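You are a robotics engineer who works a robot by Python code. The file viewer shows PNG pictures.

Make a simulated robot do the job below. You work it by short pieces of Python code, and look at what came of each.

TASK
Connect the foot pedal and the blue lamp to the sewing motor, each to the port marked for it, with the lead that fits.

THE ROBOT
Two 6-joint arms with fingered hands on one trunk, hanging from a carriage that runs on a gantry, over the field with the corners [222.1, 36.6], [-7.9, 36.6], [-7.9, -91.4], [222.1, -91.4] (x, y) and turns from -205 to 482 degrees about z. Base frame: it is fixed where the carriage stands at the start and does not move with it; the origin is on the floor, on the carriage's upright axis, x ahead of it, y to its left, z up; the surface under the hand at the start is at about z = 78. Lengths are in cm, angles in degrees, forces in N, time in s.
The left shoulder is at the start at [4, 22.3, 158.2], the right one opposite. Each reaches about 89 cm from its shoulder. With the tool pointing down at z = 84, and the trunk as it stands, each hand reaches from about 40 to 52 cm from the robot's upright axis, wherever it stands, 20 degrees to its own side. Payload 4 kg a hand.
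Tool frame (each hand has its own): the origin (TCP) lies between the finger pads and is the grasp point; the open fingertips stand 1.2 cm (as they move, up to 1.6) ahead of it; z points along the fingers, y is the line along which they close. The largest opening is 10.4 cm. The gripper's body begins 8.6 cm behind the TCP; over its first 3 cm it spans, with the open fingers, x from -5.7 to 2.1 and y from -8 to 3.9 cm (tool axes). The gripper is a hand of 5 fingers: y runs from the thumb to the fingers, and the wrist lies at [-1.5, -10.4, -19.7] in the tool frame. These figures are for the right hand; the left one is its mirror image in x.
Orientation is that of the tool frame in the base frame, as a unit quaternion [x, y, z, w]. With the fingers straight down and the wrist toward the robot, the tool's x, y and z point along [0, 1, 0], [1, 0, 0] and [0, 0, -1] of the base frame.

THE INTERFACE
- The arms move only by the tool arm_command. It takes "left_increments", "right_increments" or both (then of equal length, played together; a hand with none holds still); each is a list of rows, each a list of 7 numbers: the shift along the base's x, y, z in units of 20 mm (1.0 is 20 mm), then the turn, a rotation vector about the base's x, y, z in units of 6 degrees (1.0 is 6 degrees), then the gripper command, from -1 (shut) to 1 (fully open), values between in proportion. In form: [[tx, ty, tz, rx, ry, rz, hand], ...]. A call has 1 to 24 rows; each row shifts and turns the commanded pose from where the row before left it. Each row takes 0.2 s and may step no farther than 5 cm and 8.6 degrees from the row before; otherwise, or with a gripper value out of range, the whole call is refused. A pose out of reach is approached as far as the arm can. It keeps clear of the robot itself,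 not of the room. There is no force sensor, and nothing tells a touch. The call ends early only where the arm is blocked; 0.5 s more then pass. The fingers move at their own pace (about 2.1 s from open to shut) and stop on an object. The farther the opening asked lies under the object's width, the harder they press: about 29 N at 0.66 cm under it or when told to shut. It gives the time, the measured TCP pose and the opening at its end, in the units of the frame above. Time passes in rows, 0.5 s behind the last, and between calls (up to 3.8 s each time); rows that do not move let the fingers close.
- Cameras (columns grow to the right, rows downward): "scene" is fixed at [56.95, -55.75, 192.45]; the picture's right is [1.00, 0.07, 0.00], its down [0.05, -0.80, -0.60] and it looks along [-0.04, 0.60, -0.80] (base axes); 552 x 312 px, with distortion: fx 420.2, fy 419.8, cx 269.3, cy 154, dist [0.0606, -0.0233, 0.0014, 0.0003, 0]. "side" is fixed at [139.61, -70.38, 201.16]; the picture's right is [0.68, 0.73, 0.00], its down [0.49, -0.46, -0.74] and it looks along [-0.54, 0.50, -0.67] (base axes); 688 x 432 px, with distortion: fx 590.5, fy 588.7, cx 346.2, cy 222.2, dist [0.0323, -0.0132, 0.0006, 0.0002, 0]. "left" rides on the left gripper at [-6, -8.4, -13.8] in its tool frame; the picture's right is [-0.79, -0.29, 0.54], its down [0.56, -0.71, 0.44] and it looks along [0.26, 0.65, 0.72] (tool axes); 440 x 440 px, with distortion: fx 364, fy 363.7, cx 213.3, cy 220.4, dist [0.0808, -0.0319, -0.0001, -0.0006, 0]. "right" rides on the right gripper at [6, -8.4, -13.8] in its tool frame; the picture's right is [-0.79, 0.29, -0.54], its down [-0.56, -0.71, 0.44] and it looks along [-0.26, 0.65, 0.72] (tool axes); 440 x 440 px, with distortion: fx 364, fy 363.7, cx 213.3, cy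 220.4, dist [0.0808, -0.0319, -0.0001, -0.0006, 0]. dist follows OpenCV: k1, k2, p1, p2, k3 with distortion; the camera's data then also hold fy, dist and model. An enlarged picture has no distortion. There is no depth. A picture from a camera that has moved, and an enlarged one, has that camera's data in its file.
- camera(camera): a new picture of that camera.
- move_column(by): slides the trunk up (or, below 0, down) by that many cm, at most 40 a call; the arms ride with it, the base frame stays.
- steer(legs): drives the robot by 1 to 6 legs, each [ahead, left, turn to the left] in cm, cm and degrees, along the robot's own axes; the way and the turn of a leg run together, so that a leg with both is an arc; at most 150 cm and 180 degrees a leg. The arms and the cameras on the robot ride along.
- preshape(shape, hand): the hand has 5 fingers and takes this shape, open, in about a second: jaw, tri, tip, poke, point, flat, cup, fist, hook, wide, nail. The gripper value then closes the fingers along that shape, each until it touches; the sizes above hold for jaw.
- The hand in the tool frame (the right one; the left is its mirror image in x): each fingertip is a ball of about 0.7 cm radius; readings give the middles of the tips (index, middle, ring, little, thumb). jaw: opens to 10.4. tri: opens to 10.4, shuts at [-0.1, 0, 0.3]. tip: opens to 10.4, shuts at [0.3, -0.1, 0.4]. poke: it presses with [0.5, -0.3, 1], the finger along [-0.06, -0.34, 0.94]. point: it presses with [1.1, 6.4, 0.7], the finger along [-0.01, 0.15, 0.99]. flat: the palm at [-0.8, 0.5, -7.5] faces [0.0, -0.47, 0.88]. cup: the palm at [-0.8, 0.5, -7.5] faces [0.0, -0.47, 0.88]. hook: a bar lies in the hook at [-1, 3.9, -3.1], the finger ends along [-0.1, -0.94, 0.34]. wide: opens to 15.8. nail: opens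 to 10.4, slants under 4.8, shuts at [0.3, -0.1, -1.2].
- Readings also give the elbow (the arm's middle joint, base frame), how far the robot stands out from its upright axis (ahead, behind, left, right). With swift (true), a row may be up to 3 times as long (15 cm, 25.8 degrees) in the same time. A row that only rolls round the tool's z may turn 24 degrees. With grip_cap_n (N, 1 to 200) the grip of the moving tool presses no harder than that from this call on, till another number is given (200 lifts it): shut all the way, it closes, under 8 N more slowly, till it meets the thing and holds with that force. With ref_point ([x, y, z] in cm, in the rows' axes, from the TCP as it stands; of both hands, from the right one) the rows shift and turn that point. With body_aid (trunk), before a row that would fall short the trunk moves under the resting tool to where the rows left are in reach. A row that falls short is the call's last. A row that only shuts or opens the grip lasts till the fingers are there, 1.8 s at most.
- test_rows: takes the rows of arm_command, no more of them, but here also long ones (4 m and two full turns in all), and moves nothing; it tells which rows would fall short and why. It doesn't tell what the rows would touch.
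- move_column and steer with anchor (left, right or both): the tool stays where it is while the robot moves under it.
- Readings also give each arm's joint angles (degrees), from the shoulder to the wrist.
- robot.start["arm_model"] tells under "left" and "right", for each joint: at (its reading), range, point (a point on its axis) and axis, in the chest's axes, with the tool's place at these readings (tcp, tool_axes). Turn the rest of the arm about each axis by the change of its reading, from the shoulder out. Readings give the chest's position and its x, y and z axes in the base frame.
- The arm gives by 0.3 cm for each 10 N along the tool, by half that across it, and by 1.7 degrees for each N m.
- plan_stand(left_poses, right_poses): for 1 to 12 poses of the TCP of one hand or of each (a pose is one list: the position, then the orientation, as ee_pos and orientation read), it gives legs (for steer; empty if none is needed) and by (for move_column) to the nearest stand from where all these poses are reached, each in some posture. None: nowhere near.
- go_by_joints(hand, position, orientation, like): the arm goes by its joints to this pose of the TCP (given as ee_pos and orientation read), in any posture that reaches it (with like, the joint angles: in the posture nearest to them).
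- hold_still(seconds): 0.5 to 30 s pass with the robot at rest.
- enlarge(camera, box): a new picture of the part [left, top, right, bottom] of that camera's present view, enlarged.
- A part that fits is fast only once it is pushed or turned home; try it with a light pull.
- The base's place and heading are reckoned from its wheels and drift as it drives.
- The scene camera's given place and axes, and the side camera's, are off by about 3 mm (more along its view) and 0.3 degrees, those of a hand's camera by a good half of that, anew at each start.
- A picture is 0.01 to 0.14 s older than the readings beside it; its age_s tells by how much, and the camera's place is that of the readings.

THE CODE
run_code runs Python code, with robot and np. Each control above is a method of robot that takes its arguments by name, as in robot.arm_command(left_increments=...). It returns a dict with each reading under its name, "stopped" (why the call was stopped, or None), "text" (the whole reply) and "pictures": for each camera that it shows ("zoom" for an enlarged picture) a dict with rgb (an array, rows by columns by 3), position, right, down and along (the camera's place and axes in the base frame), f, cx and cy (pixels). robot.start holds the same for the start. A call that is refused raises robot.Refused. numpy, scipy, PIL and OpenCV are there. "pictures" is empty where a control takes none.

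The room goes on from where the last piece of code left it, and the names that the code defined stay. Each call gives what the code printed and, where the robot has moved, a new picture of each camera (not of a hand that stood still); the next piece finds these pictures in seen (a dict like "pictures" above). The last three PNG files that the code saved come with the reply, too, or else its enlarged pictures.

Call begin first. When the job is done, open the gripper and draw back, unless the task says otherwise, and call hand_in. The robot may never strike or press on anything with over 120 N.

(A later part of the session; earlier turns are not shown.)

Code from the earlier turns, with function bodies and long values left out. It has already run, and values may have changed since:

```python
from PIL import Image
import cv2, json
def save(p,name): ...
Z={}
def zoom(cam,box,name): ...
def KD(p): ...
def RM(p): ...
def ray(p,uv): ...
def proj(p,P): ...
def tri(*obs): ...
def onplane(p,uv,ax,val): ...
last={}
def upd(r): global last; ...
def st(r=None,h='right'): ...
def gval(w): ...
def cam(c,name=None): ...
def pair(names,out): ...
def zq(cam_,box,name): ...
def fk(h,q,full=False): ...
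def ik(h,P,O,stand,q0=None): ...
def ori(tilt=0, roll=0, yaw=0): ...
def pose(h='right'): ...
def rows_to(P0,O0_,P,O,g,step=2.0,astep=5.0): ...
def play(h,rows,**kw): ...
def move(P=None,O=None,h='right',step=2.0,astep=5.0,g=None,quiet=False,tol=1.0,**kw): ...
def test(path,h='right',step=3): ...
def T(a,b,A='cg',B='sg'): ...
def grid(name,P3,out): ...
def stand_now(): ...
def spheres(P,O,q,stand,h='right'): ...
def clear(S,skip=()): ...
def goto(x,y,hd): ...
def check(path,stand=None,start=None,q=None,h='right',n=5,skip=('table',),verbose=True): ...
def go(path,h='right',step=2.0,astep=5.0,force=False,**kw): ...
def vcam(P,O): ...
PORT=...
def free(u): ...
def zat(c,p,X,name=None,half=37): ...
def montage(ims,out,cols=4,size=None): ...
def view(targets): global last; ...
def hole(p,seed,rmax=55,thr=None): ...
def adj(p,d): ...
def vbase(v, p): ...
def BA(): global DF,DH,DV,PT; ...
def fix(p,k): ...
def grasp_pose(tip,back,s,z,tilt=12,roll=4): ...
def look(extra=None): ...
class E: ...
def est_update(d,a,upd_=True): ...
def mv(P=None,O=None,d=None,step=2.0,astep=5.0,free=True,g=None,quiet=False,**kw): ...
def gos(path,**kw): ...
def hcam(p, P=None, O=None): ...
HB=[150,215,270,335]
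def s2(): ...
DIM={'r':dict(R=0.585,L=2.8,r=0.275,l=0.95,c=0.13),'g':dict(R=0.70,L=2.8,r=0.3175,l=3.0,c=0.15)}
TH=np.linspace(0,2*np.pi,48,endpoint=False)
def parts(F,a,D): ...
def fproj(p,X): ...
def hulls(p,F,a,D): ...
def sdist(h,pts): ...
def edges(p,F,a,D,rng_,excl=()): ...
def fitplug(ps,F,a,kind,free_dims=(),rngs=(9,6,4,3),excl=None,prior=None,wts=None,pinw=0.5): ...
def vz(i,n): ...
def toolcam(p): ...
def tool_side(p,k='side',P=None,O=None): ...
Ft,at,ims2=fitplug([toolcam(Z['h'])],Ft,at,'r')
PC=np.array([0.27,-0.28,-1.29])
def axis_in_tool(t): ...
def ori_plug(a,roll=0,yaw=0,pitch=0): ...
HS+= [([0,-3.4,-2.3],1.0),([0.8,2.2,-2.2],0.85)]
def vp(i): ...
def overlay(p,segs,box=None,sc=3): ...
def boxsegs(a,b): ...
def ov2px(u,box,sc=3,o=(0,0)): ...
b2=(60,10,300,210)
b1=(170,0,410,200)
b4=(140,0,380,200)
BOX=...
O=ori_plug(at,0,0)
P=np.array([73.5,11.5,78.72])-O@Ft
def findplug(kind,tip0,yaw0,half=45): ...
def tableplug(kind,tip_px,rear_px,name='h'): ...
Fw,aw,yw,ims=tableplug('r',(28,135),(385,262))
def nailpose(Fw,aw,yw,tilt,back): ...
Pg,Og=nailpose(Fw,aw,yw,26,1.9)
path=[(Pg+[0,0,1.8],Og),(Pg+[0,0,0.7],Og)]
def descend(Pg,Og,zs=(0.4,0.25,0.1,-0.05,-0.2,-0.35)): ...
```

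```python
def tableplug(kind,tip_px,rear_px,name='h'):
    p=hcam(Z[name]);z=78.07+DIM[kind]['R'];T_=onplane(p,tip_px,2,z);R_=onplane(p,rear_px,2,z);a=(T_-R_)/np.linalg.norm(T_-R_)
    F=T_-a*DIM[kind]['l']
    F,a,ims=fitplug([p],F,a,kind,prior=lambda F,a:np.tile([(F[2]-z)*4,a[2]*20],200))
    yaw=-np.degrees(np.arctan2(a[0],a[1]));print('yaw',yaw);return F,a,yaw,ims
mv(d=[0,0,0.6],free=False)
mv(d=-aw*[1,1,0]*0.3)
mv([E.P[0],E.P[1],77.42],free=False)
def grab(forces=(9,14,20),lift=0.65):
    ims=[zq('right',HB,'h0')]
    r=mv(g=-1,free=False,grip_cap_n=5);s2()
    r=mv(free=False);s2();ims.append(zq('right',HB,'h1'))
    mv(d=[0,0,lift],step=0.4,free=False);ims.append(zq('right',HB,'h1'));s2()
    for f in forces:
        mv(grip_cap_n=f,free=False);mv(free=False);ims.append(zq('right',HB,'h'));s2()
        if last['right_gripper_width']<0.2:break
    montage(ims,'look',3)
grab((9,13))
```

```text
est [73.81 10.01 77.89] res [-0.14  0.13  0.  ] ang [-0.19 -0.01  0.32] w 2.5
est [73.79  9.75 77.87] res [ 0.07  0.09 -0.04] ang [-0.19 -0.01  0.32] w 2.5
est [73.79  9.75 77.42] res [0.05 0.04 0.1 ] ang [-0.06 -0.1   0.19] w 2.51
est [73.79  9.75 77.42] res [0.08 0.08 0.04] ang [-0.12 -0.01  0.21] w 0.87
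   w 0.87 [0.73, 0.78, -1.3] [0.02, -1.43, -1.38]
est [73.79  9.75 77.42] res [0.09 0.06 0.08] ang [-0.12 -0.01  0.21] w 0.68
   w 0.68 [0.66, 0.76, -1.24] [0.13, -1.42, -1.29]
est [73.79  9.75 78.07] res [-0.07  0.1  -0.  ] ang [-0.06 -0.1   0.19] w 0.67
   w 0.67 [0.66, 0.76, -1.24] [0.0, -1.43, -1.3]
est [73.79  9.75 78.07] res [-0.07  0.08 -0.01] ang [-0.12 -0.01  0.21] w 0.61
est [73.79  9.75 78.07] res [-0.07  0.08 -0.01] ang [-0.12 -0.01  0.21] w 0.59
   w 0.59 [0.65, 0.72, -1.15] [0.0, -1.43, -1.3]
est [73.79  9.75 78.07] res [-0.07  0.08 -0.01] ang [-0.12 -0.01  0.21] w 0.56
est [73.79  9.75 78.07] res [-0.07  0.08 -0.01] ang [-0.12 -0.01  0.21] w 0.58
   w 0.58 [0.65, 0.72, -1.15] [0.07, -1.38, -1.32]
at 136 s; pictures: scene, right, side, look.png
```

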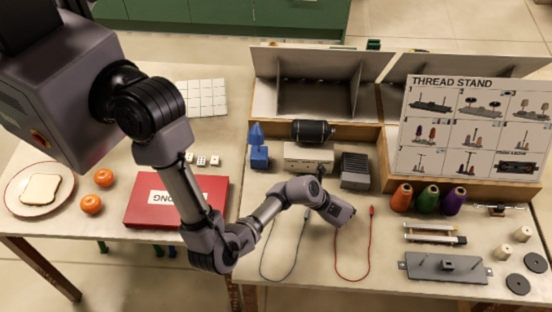

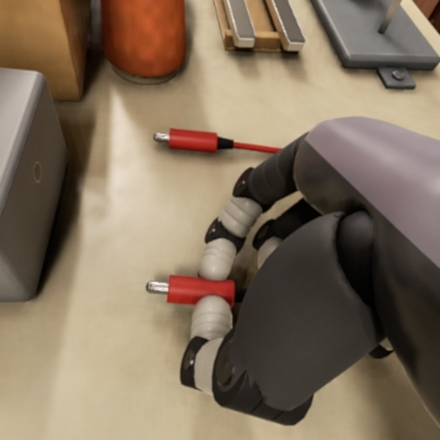

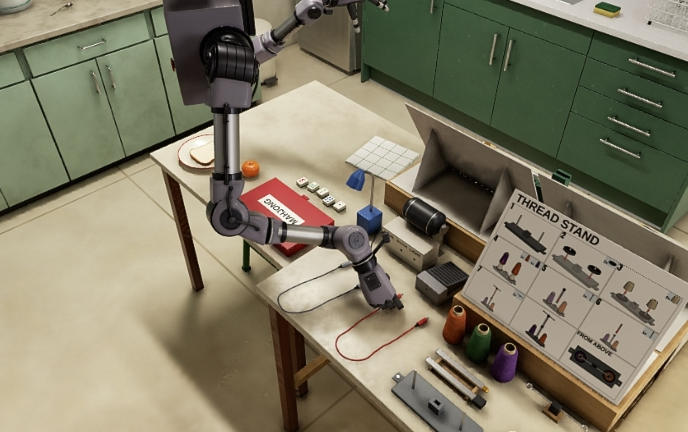

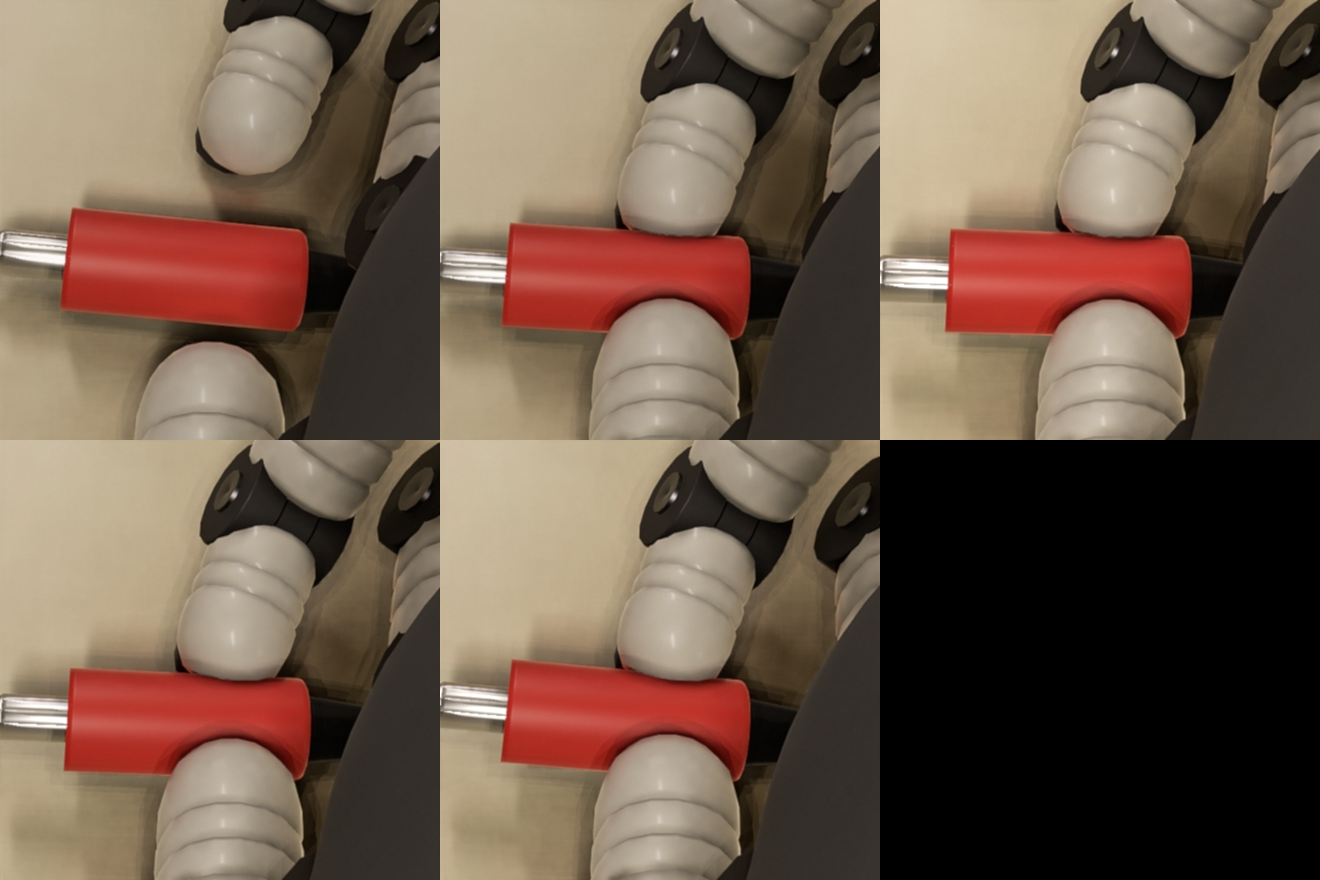

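```python
HB=[135,222,255,342]
def inhand(kind,Ft,at,side=True,hb=None,show=True,ws=1.0,**kw):
    upd(robot.hold_still(seconds=0.5))
    h=toolcam(zq('right',hb or HB,'h'));ps=[h]
    zs=zat('side',fix(cam('side'),'side'),E.P+E.O@Ft,'s',30)
    print('hand only:',end='');F1,a1,ims=fitplug([h],Ft,at,kind,**kw)
    if side:
        print('both     :',end='');F1,a1,ims=fitplug([h,tool_side(zs)],F1,a1,kind,wts=[1,ws])
    else: ims=ims+[Z['s']['rgb']]
    if show: montage(ims,'look',2)
    print('world tip',E.P+E.O@(F1+a1*DIM[kind]['l']),'dir',np.round(E.O@a1,3),'w',last['right_gripper_width'])
    return F1,a1
at=axis_in_tool(26);Ft=PC+at*1.95+[0,0,0.15]
mv(d=[-1,0.5,2.6],step=0.8)
p=toolcam(zq('right',HB,'h'));save(p,'look.png');print(fproj(p,np.array([Ft,Ft-at*2.83])))
```

```text
est [72.79 10.27 80.7 ] res [0.01 0.06 0.07] ang [-0.12 -0.01  0.21] w 0.58
[[123.03 241.54]
 [362.83 255.2 ]]
at 137 s; pictures: scene, right, side, look.png
```

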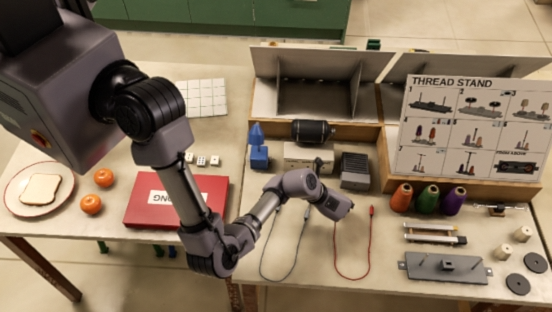

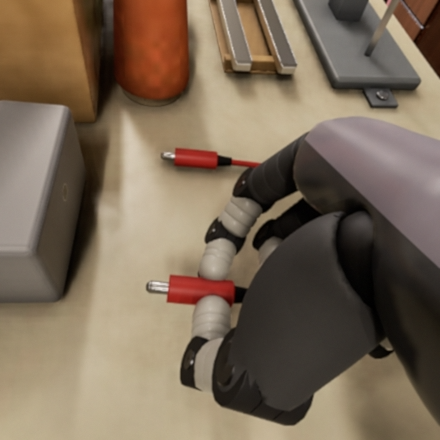

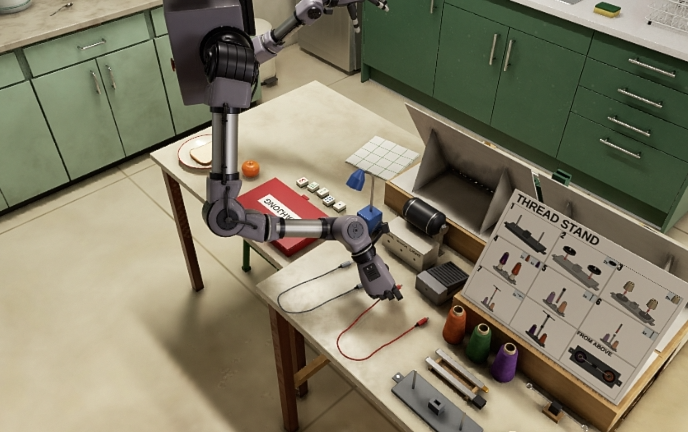

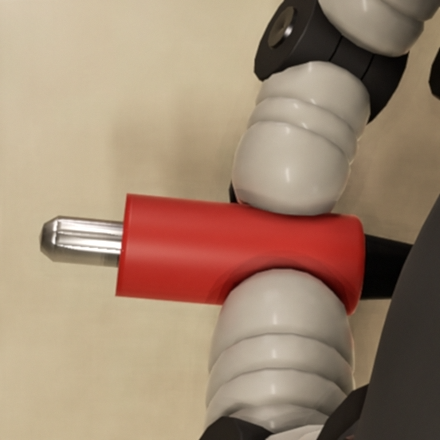

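```python
Ft,at=inhand('r',Ft,at)
```

```text
hand only:F [ 1.9  -0.81 -0.12] a [ 0.87 -0.27  0.41] tip [ 2.69 -1.06  0.26] med 0.26 {}
both     :F [ 1.95 -0.88 -0.22] a [ 0.87 -0.28  0.4 ] tip [ 2.75 -1.14  0.14] med 0.26 {}
world tip [72.94 13.01 81.86] dir [0.15 0.99 0.05] w 0.58
at 138 s; pictures: scene, side, look.png
```

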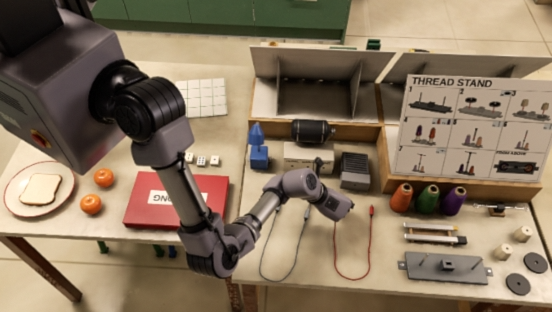

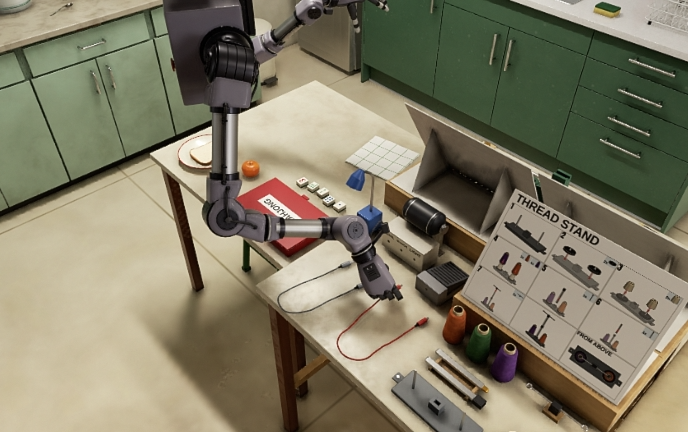

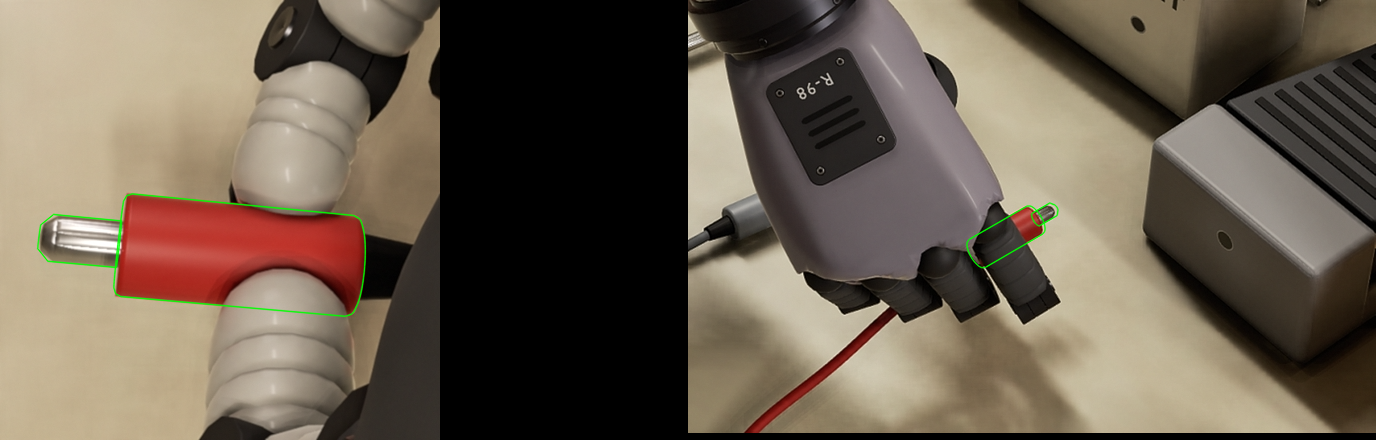

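```python
def parts(F,a,D):
    a=a/np.linalg.norm(a);u=np.cross(a,[0.3,0.2,0.9]);u/=np.linalg.norm(u);v=np.cross(a,u);C=np.outer(np.cos(TH),u)+np.outer(np.sin(TH),v)
    R,L,r,l,c=D['R'],D['L'],D['r'],D['l'],D['c'];e=0.11
    body=[(0,R-0.01),(-0.02,R),(-L+e,R),(-L+0.3*e,R-0.3*e),(-L,R-e)];pin=[(0,r),(l-c,r),(l,r-c)]
    return [np.vstack([F+a*s+C*q for s,q in pr]) for pr in (body,pin)]
a0=PT['r1tip']-PT['r1cone'];a0/=np.linalg.norm(a0)
fitplug([vz(2,'r1'),vz(7,'r1'),fix(Z['sr'],'side'),fix(Z['cr'],'scene')],PT['r1tip']-a0*0.9,a0,'r',('R','L','r','l'))
YAW={'LIGHT':-0.1,'PEDAL':-0.1,'lamp':0,'pedal':-4.5}
def portpose(n,kind,gap,roll,off=(0,0,0)):
    O=ori_plug(at,roll,YAW[n]);ax=O@at
    return PORT[n]+np.array(off)-ax*gap-O@(Ft+at*DIM[kind]['l']),O
path=[portpose('LIGHT','r',8,-8,(0,0,0.5)),portpose('LIGHT','r',1.5,-8)]
check(path+[portpose('LIGHT','r',-0.95,-8)],n=8);gos(path,step=1,astep=3)
Ft,at=inhand('r',Ft,at)
```

```text
F [74.52 11.93 78.66] a [0.12 0.99 0.  ] tip [74.63 12.83 78.66] med 0.25 {'R': np.float64(0.592), 'L': np.float64(2.81), 'r': np.float64(0.267), 'l': np.float64(0.912)}
[68.67 11.69 81.14] q [-21.  28.   0. 101.   0. -62. 102.] e 0.0 margin 43 minq2 27 min|q6| 57 [('pedal', (5.4, 15)), ('lamp', (8.0, 16)), ('pedalP', (8.8, 15))]
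[68.68 18.19 80.64] q [ -9.  19.   0.  94.  -5. -65.  96.] e 0.0 margin 42 minq2 19 min|q6| 62 [('pedal', (0.4, 8)), ('pedalP', (2.9, 8)), ('lamp', (3.0, 16))]
[68.68 20.64 80.64] q [ -5.  16.   0.  91.  -7. -66.  94.] e 0.0 margin 39 minq2 16 min|q6| 65 [('pedal', (0.4, 8)), ('mbox', (0.8, 14)), ('pedalP', (1.1, 8))]
every row is in reach
est [68.58 11.7  81.16] res [-0.16  0.02  0.03] ang [-0.05  0.36 -0.1 ] w 0.58
est [68.67 18.19 80.72] res [-0.01 -0.01  0.16] ang [ 0.01 -0.33 -0.08] w 0.58
hand only:F [ 1.9  -0.8  -0.15] a [ 0.87 -0.27  0.41] tip [ 2.71 -1.05  0.23] med 0.24 {}
both     :F [ 1.9  -0.8  -0.14] a [ 0.87 -0.27  0.41] tip [ 2.7  -1.05  0.24] med 0.26 {}
world tip [68.61 20.94 81.66] dir [ 0.01  1.   -0.02] w 0.58
at 141 s; pictures: scene, right, side, look.png
```

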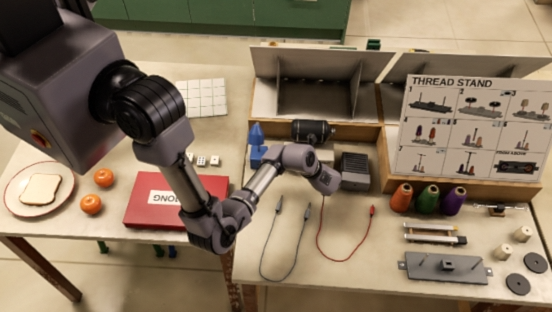

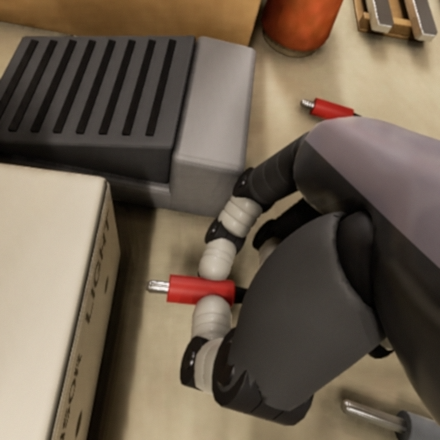

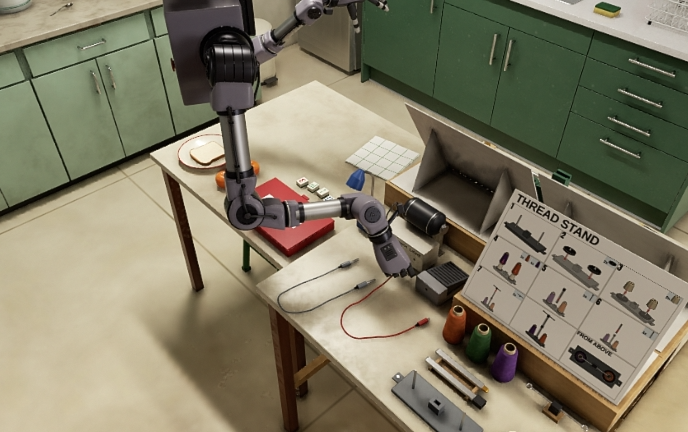

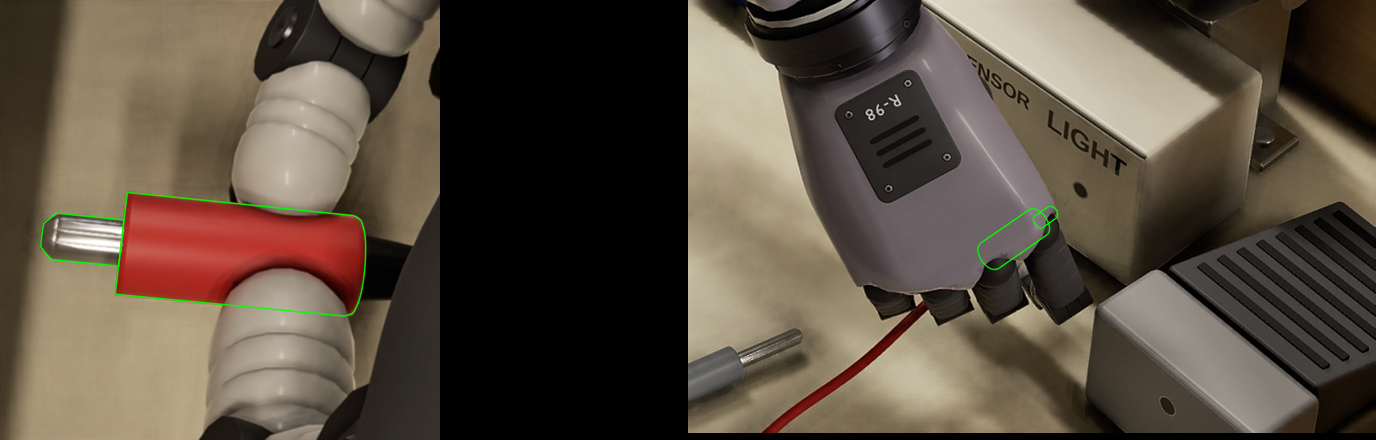

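```python
DIM['r'].update(L=2.81,l=0.92)
Ft=np.array([1.925,-0.84,-0.185])
path=[portpose('LIGHT','r',1.8,3)];check(path);gos(path,step=1,astep=3)
HB2=[85,205,245,365]
def shots(n):
    upd(robot.hold_still(seconds=0.5))
    zq('right',HB,'h');zat('right',hcam(cam('right')),PORT[n],'hp',37);zat('side',fix(cam('side'),'side'),PORT[n]+[0,-1.5,0],'s',22)
    print('pred hole px hand',fproj(hcam(Z['hp']),PORT[n][None]),'side',fproj(fix(Z['s'],'side'),PORT[n][None]),Z['s']['f'])
    pair(['h','hp','s'],'look')
shots('LIGHT')
```

```text
[68.88 17.93 80.69] q [-12.  15.   0.  92. -21. -55. 102.] e 0.0 margin 38 minq2 15 min|q6| 55 [('pedal', (0.5, 8)), ('lamp', (2.1, 16)), ('pedalP', (3.0, 8))]
every row is in reach
est [68.9  17.91 80.7 ] res [ 0.06 -0.04  0.01] ang [-0.2  -0.07  0.01] w 0.59
pred hole px hand [[218.67 222.72]] side [[384.81 199.17]] 5796.6
at 143 s; pictures: scene, right, side, look.png
```

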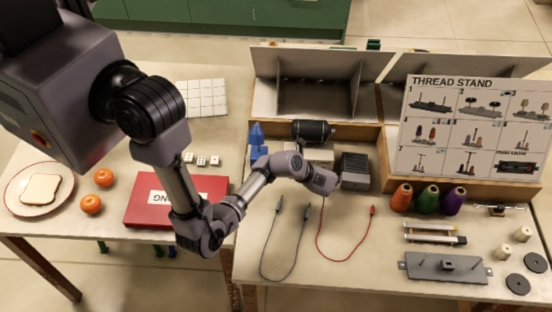

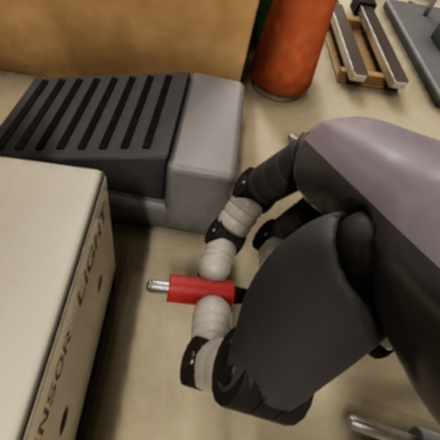

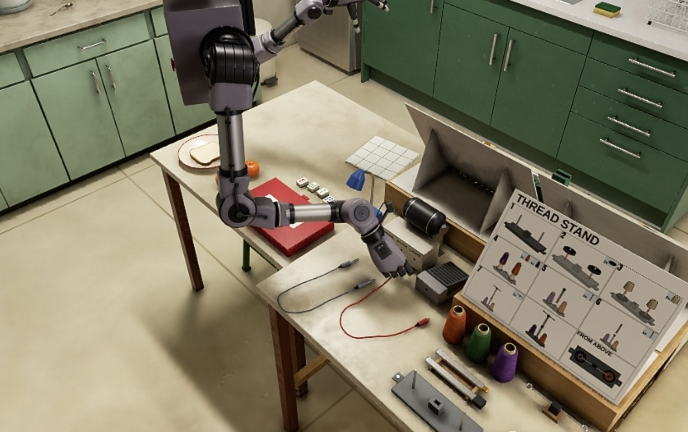

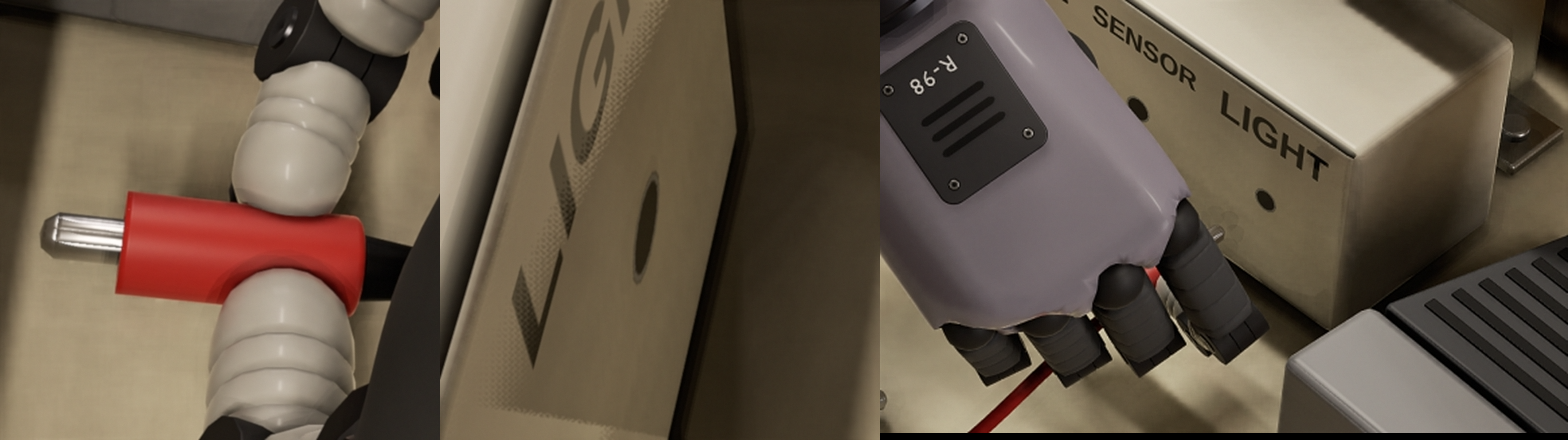

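```python
def crop(p,c,h=40,sc=5,marks=()):
    im=np.asarray(p['rgb']).astype(np.uint8);l,t=int(c[0]-h),int(c[1]-h);im=cv2.resize(im[t:t+2*h,l:l+2*h],None,fx=sc,fy=sc,interpolation=cv2.INTER_CUBIC)
    for m in marks:
        u=(np.array(m)-[l,t]+0.5)*sc-0.5
        if u.ndim==1: cv2.drawMarker(im,(int(u[0]),int(u[1])),(0,255,0),cv2.MARKER_CROSS,12,1)
        else: cv2.polylines(im,[(u*16).astype(np.int32)],True,(0,255,0),1,cv2.LINE_AA,4)
    return im
ch,e,_=hole(Z['hp'],(207,227),70,10);cs,e2,_=hole(Z['s'],(386,200),16,10);print(ch,e,cs,e2)
H,err=tri((hcam(Z['hp']),ch),(fix(Z['s'],'side'),cs));print('hole',H,err,H-PORT['LIGHT'])
F1,a1,_=fitplug([toolcam(Z['h'])],Ft,at,'r')
tp=fproj(toolcam(Z['h']),(F1+a1*0.92)[None])[0]
T_,err=tri((hcam(Z['h']),tp),(fix(Z['s'],'side'),(341.5,231.5)));print('tip',T_,err,'tool',E.O.T@(T_-E.P),'H-T',H-T_,'dir',E.O@a1)
Tw=T_;aw=E.O@a1;hl=hulls(fix(Z['s'],'side'),Tw-aw*0.92,aw,DIM['r'])
montage([crop(Z['s'],(360,220),45,8,[cs,hl[1].points[hl[1].vertices]]),crop(Z['s'],(360,220),45,8)],'look',2)
```

```text
[205.73 226.73] ((205.72633361816406, 226.73207092285156), (14.28216552734375, 91.67850494384766), 9.153043746948242) [385.13 200.12] ((385.1275939941406, 200.11842346191406), (11.009349822998047, 21.21186065673828), 142.94778442382812)
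hole [68.55 22.55 81.61] [0.03 0.03] [-0.01  0.07 -0.09]
F [ 1.93 -0.84 -0.23] a [ 0.87 -0.26  0.41] tip [ 2.74 -1.08  0.15] med 0.22 {}
tip [68.59 20.63 81.72] [0.02 0.02] tool [ 2.71 -1.07  0.17] H-T [-0.04  1.92 -0.1 ] dir [0.01 1.   0.  ]
at 143 s; pictures: look.png
```

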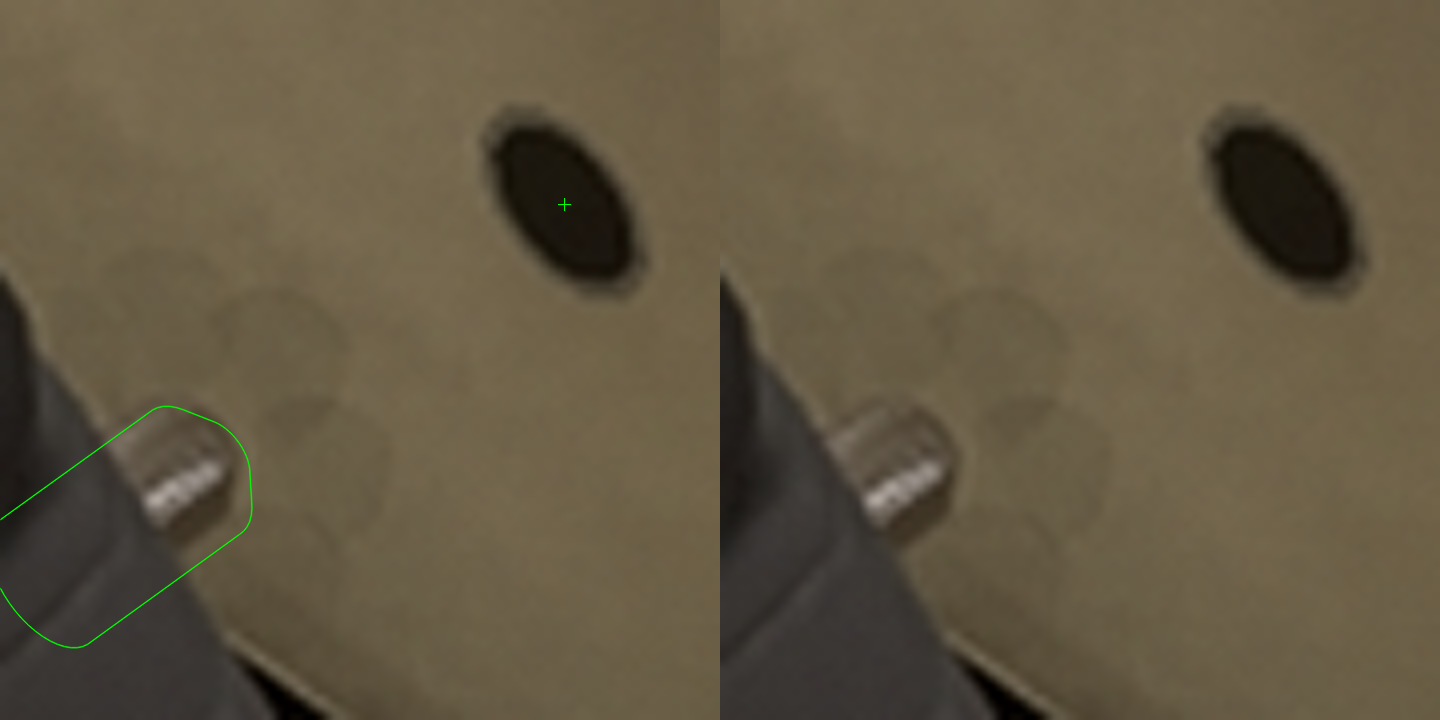

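```python
at=a1.copy();Ft=np.array([2.735,-1.11,0.13])-at*0.92
OFF=np.array([-0.01,0.07,-0.09])
path=[portpose('LIGHT','r',1.8,-7,OFF),portpose('LIGHT','r',0.9,-7,OFF),portpose('LIGHT','r',0.3,-7,OFF)];check(path+[portpose('LIGHT','r',-1.2,-7,OFF)]);gos(path,step=0.6,astep=3)
shots('LIGHT')
```

```text
[68.72 18.01 80.5 ] q [-10.  19.   0.  94.  -5. -62.  96.] e 0.0 margin 39 minq2 16 min|q6| 57 [('pedal', (0.4, 8)), ('lamp', (2.2, 16)), ('pedalP', (3.0, 8))]
[68.72 18.91 80.5 ] q [ -9.  18.   0.  93.  -6. -63.  95.] e 0.0 margin 41 minq2 18 min|q6| 62 [('pedal', (0.4, 8)), ('pedalP', (2.2, 8)), ('mbox', (2.6, 14))]
[68.72 19.51 80.5 ] q [ -8.  18.   0.  93.  -7. -63.  95.] e 0.0 margin 41 minq2 18 min|q6| 63 [('pedal', (0.4, 8)), ('pedalP', (1.8, 8)), ('mbox', (2.0, 14))]
[68.73 21.01 80.5 ] q [ -5.  16.   0.  91.  -8. -63.  94.] e 0.0 margin 39 minq2 16 min|q6| 63 [('pedal', (0.4, 8)), ('mbox', (0.5, 14)), ('pedalP', (0.9, 8))]
every row is in reach
est [68.72 17.99 80.48] res [ 0.01 -0.06 -0.05] ang [ 0.03 -0.   -0.08] w 0.59
est [68.72 18.89 80.49] res [-0.02 -0.06 -0.04] ang [-0.13  0.19 -0.1 ] w 0.59
est [68.72 19.52 80.49] res [-0.02  0.05 -0.03] ang [-0.13  0.19 -0.1 ] w 0.59
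pred hole px hand [[219.53 222.37]] side [[384.81 199.17]] 5796.6
at 146 s; pictures: scene, right, side, look.png
```

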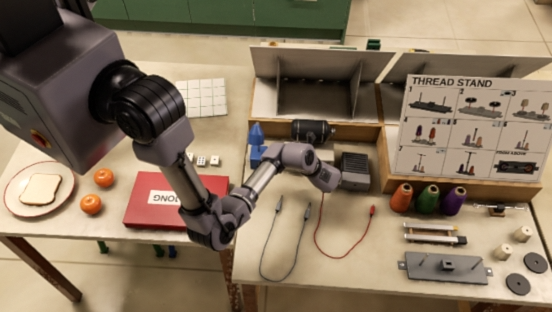

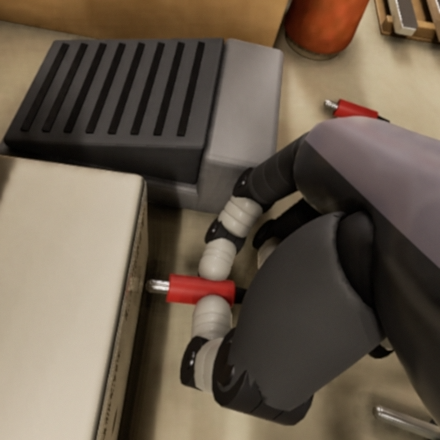

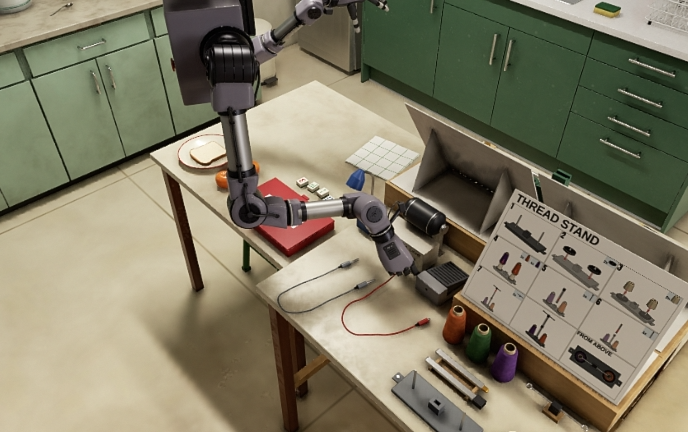

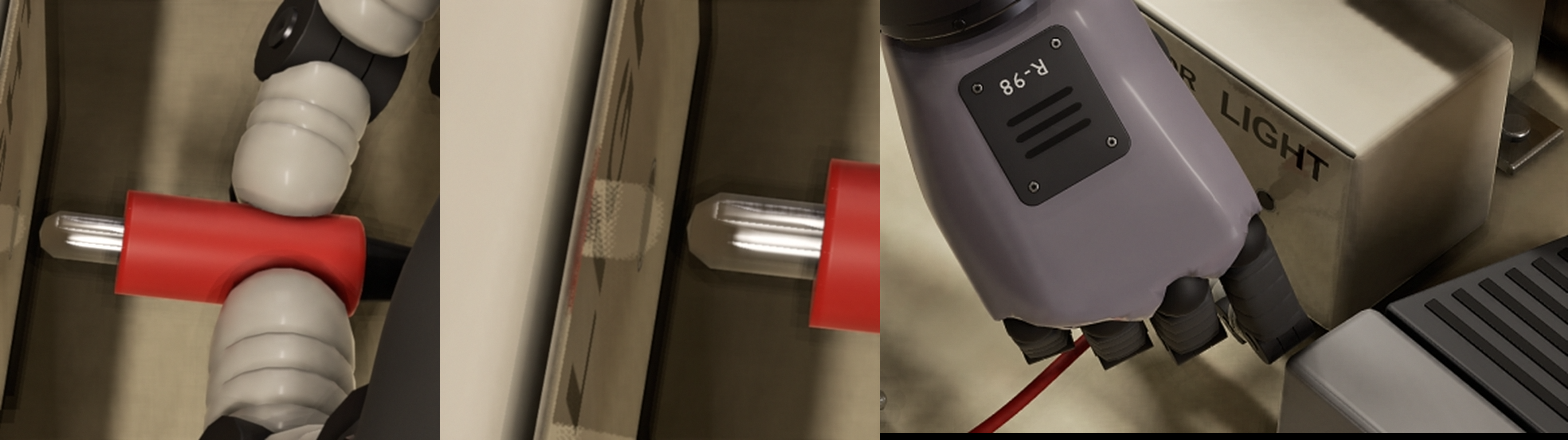

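```python
def push(ax,steps,box=None):
    ims=[]
    for s in steps:
        mv(d=np.array(ax)*s,free=False,step=0.2);ims.append(zq('right',box or HB,'h'))
    montage(ims,'look',3)
push([0,1,0],[0.25,0.2,0.2,0.2])
```

```text
est [68.72 19.77 80.49] res [ 0.04 -0.04  0.1 ] ang [ 0.09  0.1  -0.02] w 0.59
est [68.72 19.97 80.49] res [ 0.02  0.01 -0.05] ang [-0.02  0.07 -0.19] w 0.59
est [68.72 20.17 80.49] res [ 0.03 -0.14 -0.14] ang [-0.02  0.07 -0.19] w 0.59
est [68.72 20.37 80.49] res [-0.03 -0.12 -0.08] ang [-0.11  0.   -0.2 ] w 0.45
at 149 s; pictures: scene, right, side, look.png
```

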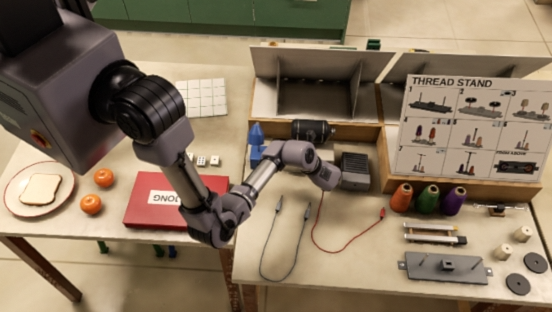

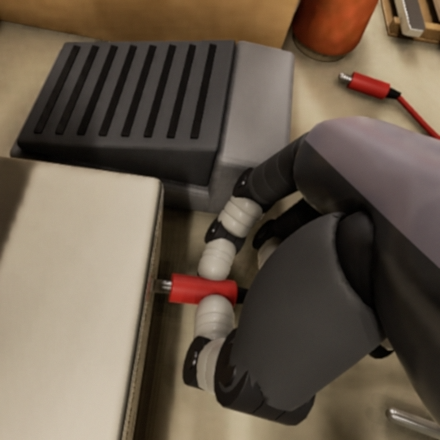

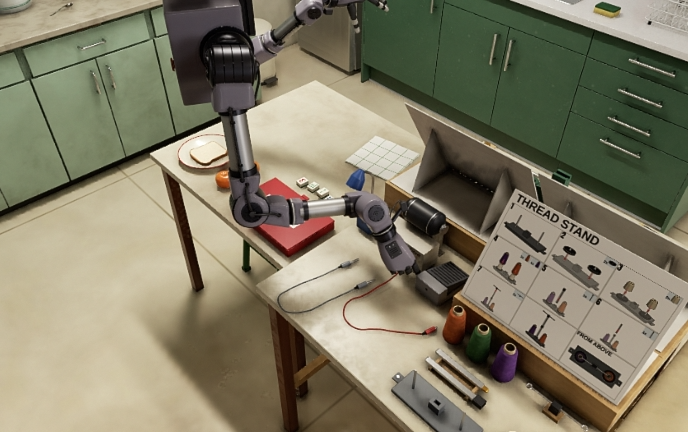

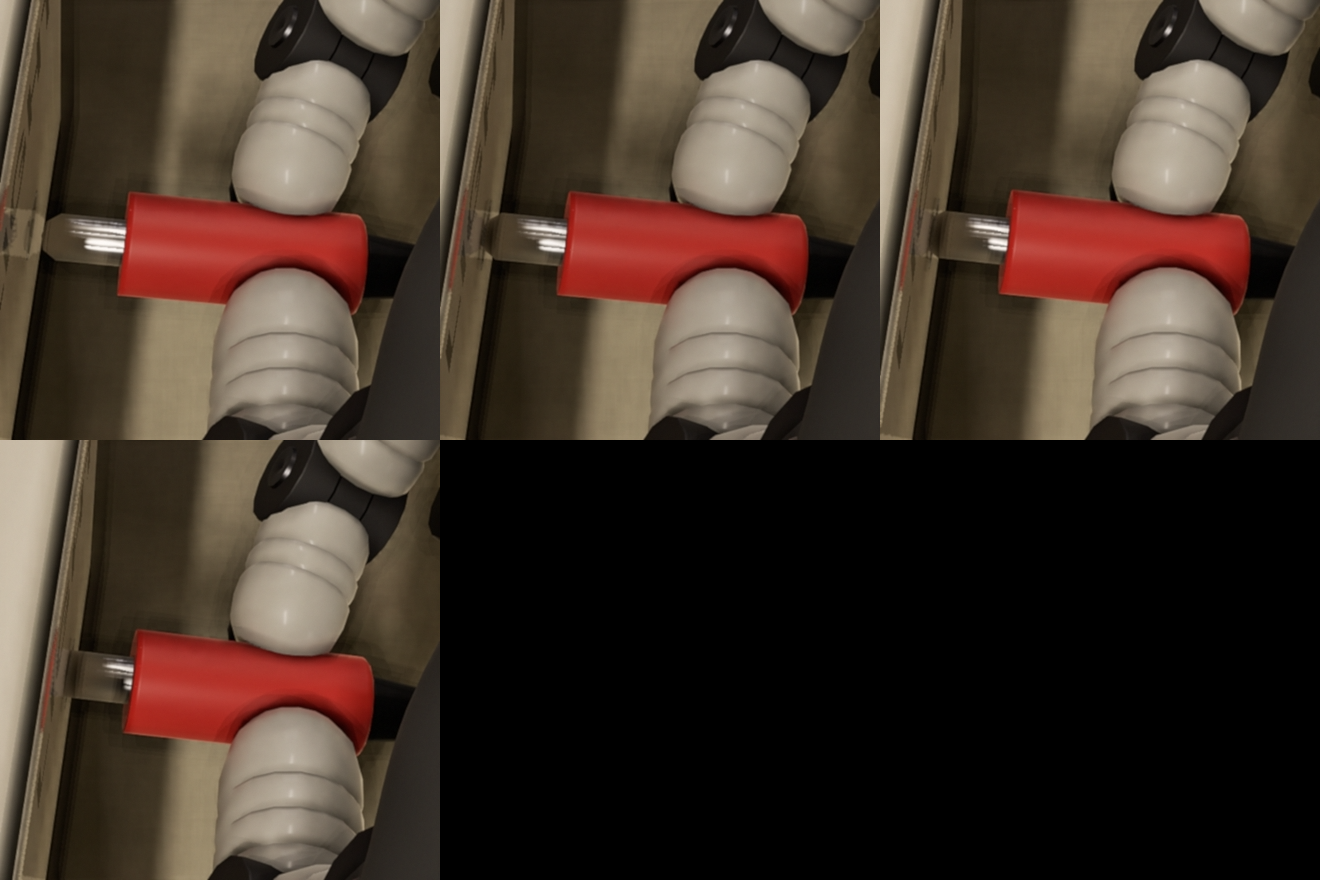

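```python
mv(grip_cap_n=18,free=False)
push([0,1,0],[0.0,0.2,0.2,0.2])
```

```text
est [68.72 20.37 80.49] res [-0.03 -0.09 -0.08] ang [-0.11  0.   -0.2 ] w 0.45
est [68.72 20.37 80.49] res [-0.04 -0.08 -0.07] ang [-0.11  0.   -0.2 ] w 0.41
est [68.72 20.57 80.49] res [-0.05 -0.36 -0.05] ang [-0.11  0.   -0.2 ] w 0.4
est [68.72 20.77 80.49] res [-0.05 -0.34 -0.03] ang [-0.25  0.16 -0.06] w 0.39
est [68.72 20.97 80.49] res [-0.03 -0.42 -0.2 ] ang [-0.25  0.16 -0.06] w 0.38
at 151 s; pictures: scene, right, side, look.png
```

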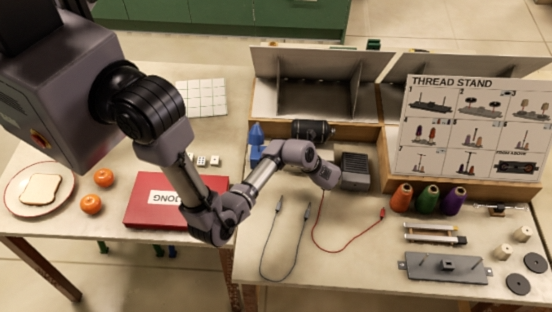

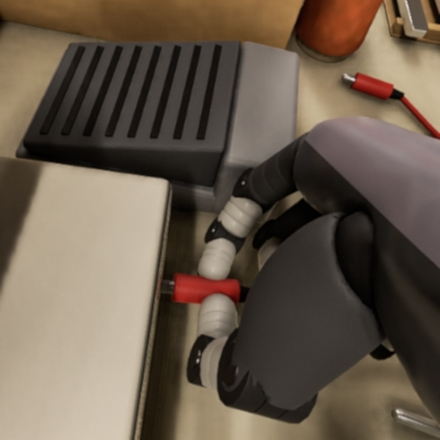

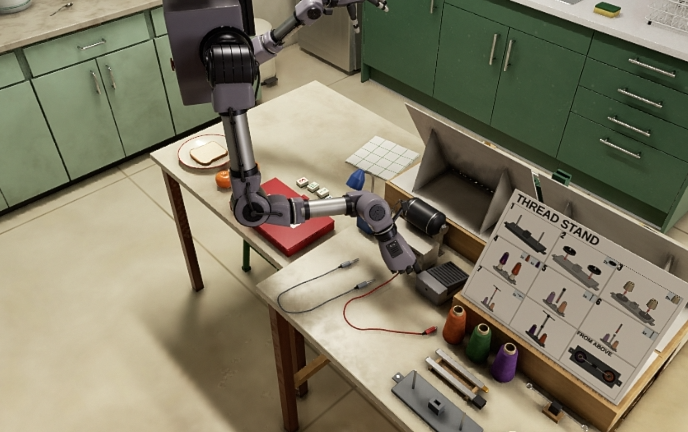

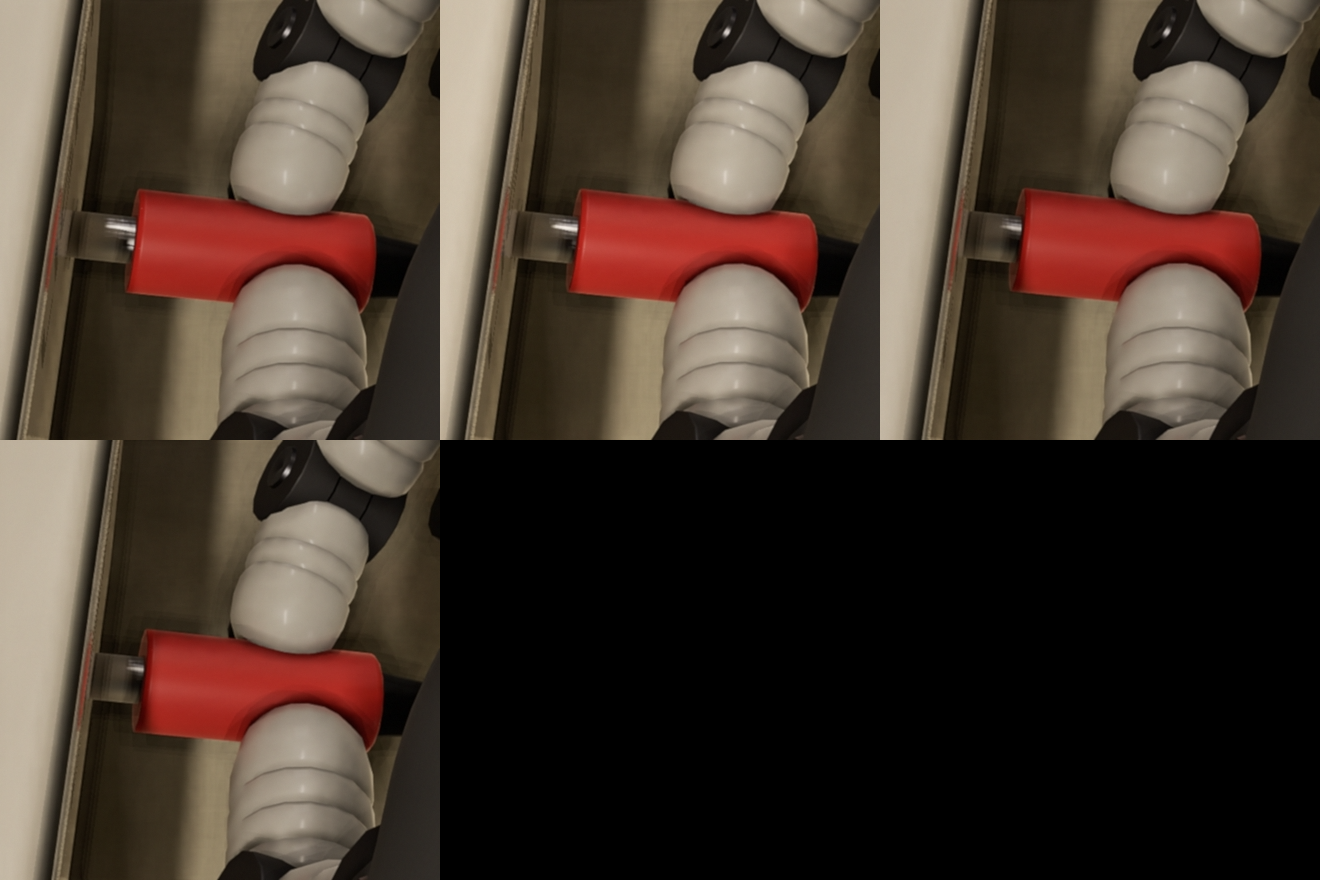

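```python
def fh(kind,F,a,name='h'):
    F1,a1,ims=fitplug([toolcam(Z[name])],F,a,kind,pinw=0.15);P,O=pose()
    print('   world F',P+O@F1,'dir',np.round(E.O@a1,3),'pitch',np.degrees(np.arcsin((E.O@a1)[2])).round(1),'yaw',-np.degrees(np.arcsin((E.O@a1)[0])).round(1));return F1,a1,ims[0]
F1,a1,i1=fh('r',Ft-at*0.2,at)
mv(d=[0,-0.3,0],free=False);zq('right',HB,'h');F2,a2,i2=fh('r',F1,a1)
zat('side',fix(cam('side'),'side'),PORT['LIGHT']+[2,-2,0],'s',25)
montage([i1,i2],'a',2);Z['a']={'rgb':np.array(Image.open('a.png'))};pair(['a','s'],'look')
```

```text
F [ 1.8  -0.81 -0.43] a [ 0.89 -0.3   0.34] tip [ 2.62 -1.09 -0.12] med 0.23 {}
   world F [68.56 22.17 81.5 ] dir [-0.03  1.    0.08] pitch 4.4 yaw 1.6
est [68.72 20.67 80.49] res [-0.03 -0.13 -0.18] ang [-0.27  0.01 -0.09] w 0.36
F [ 1.79 -0.81 -0.42] a [ 0.88 -0.3   0.35] tip [ 2.61 -1.09 -0.1 ] med 0.23 {}
   world F [68.55 22.15 81.51] dir [-0.03  1.    0.06] pitch 3.6 yaw 1.7
at 152 s; pictures: scene, side, a.png, look.png
```

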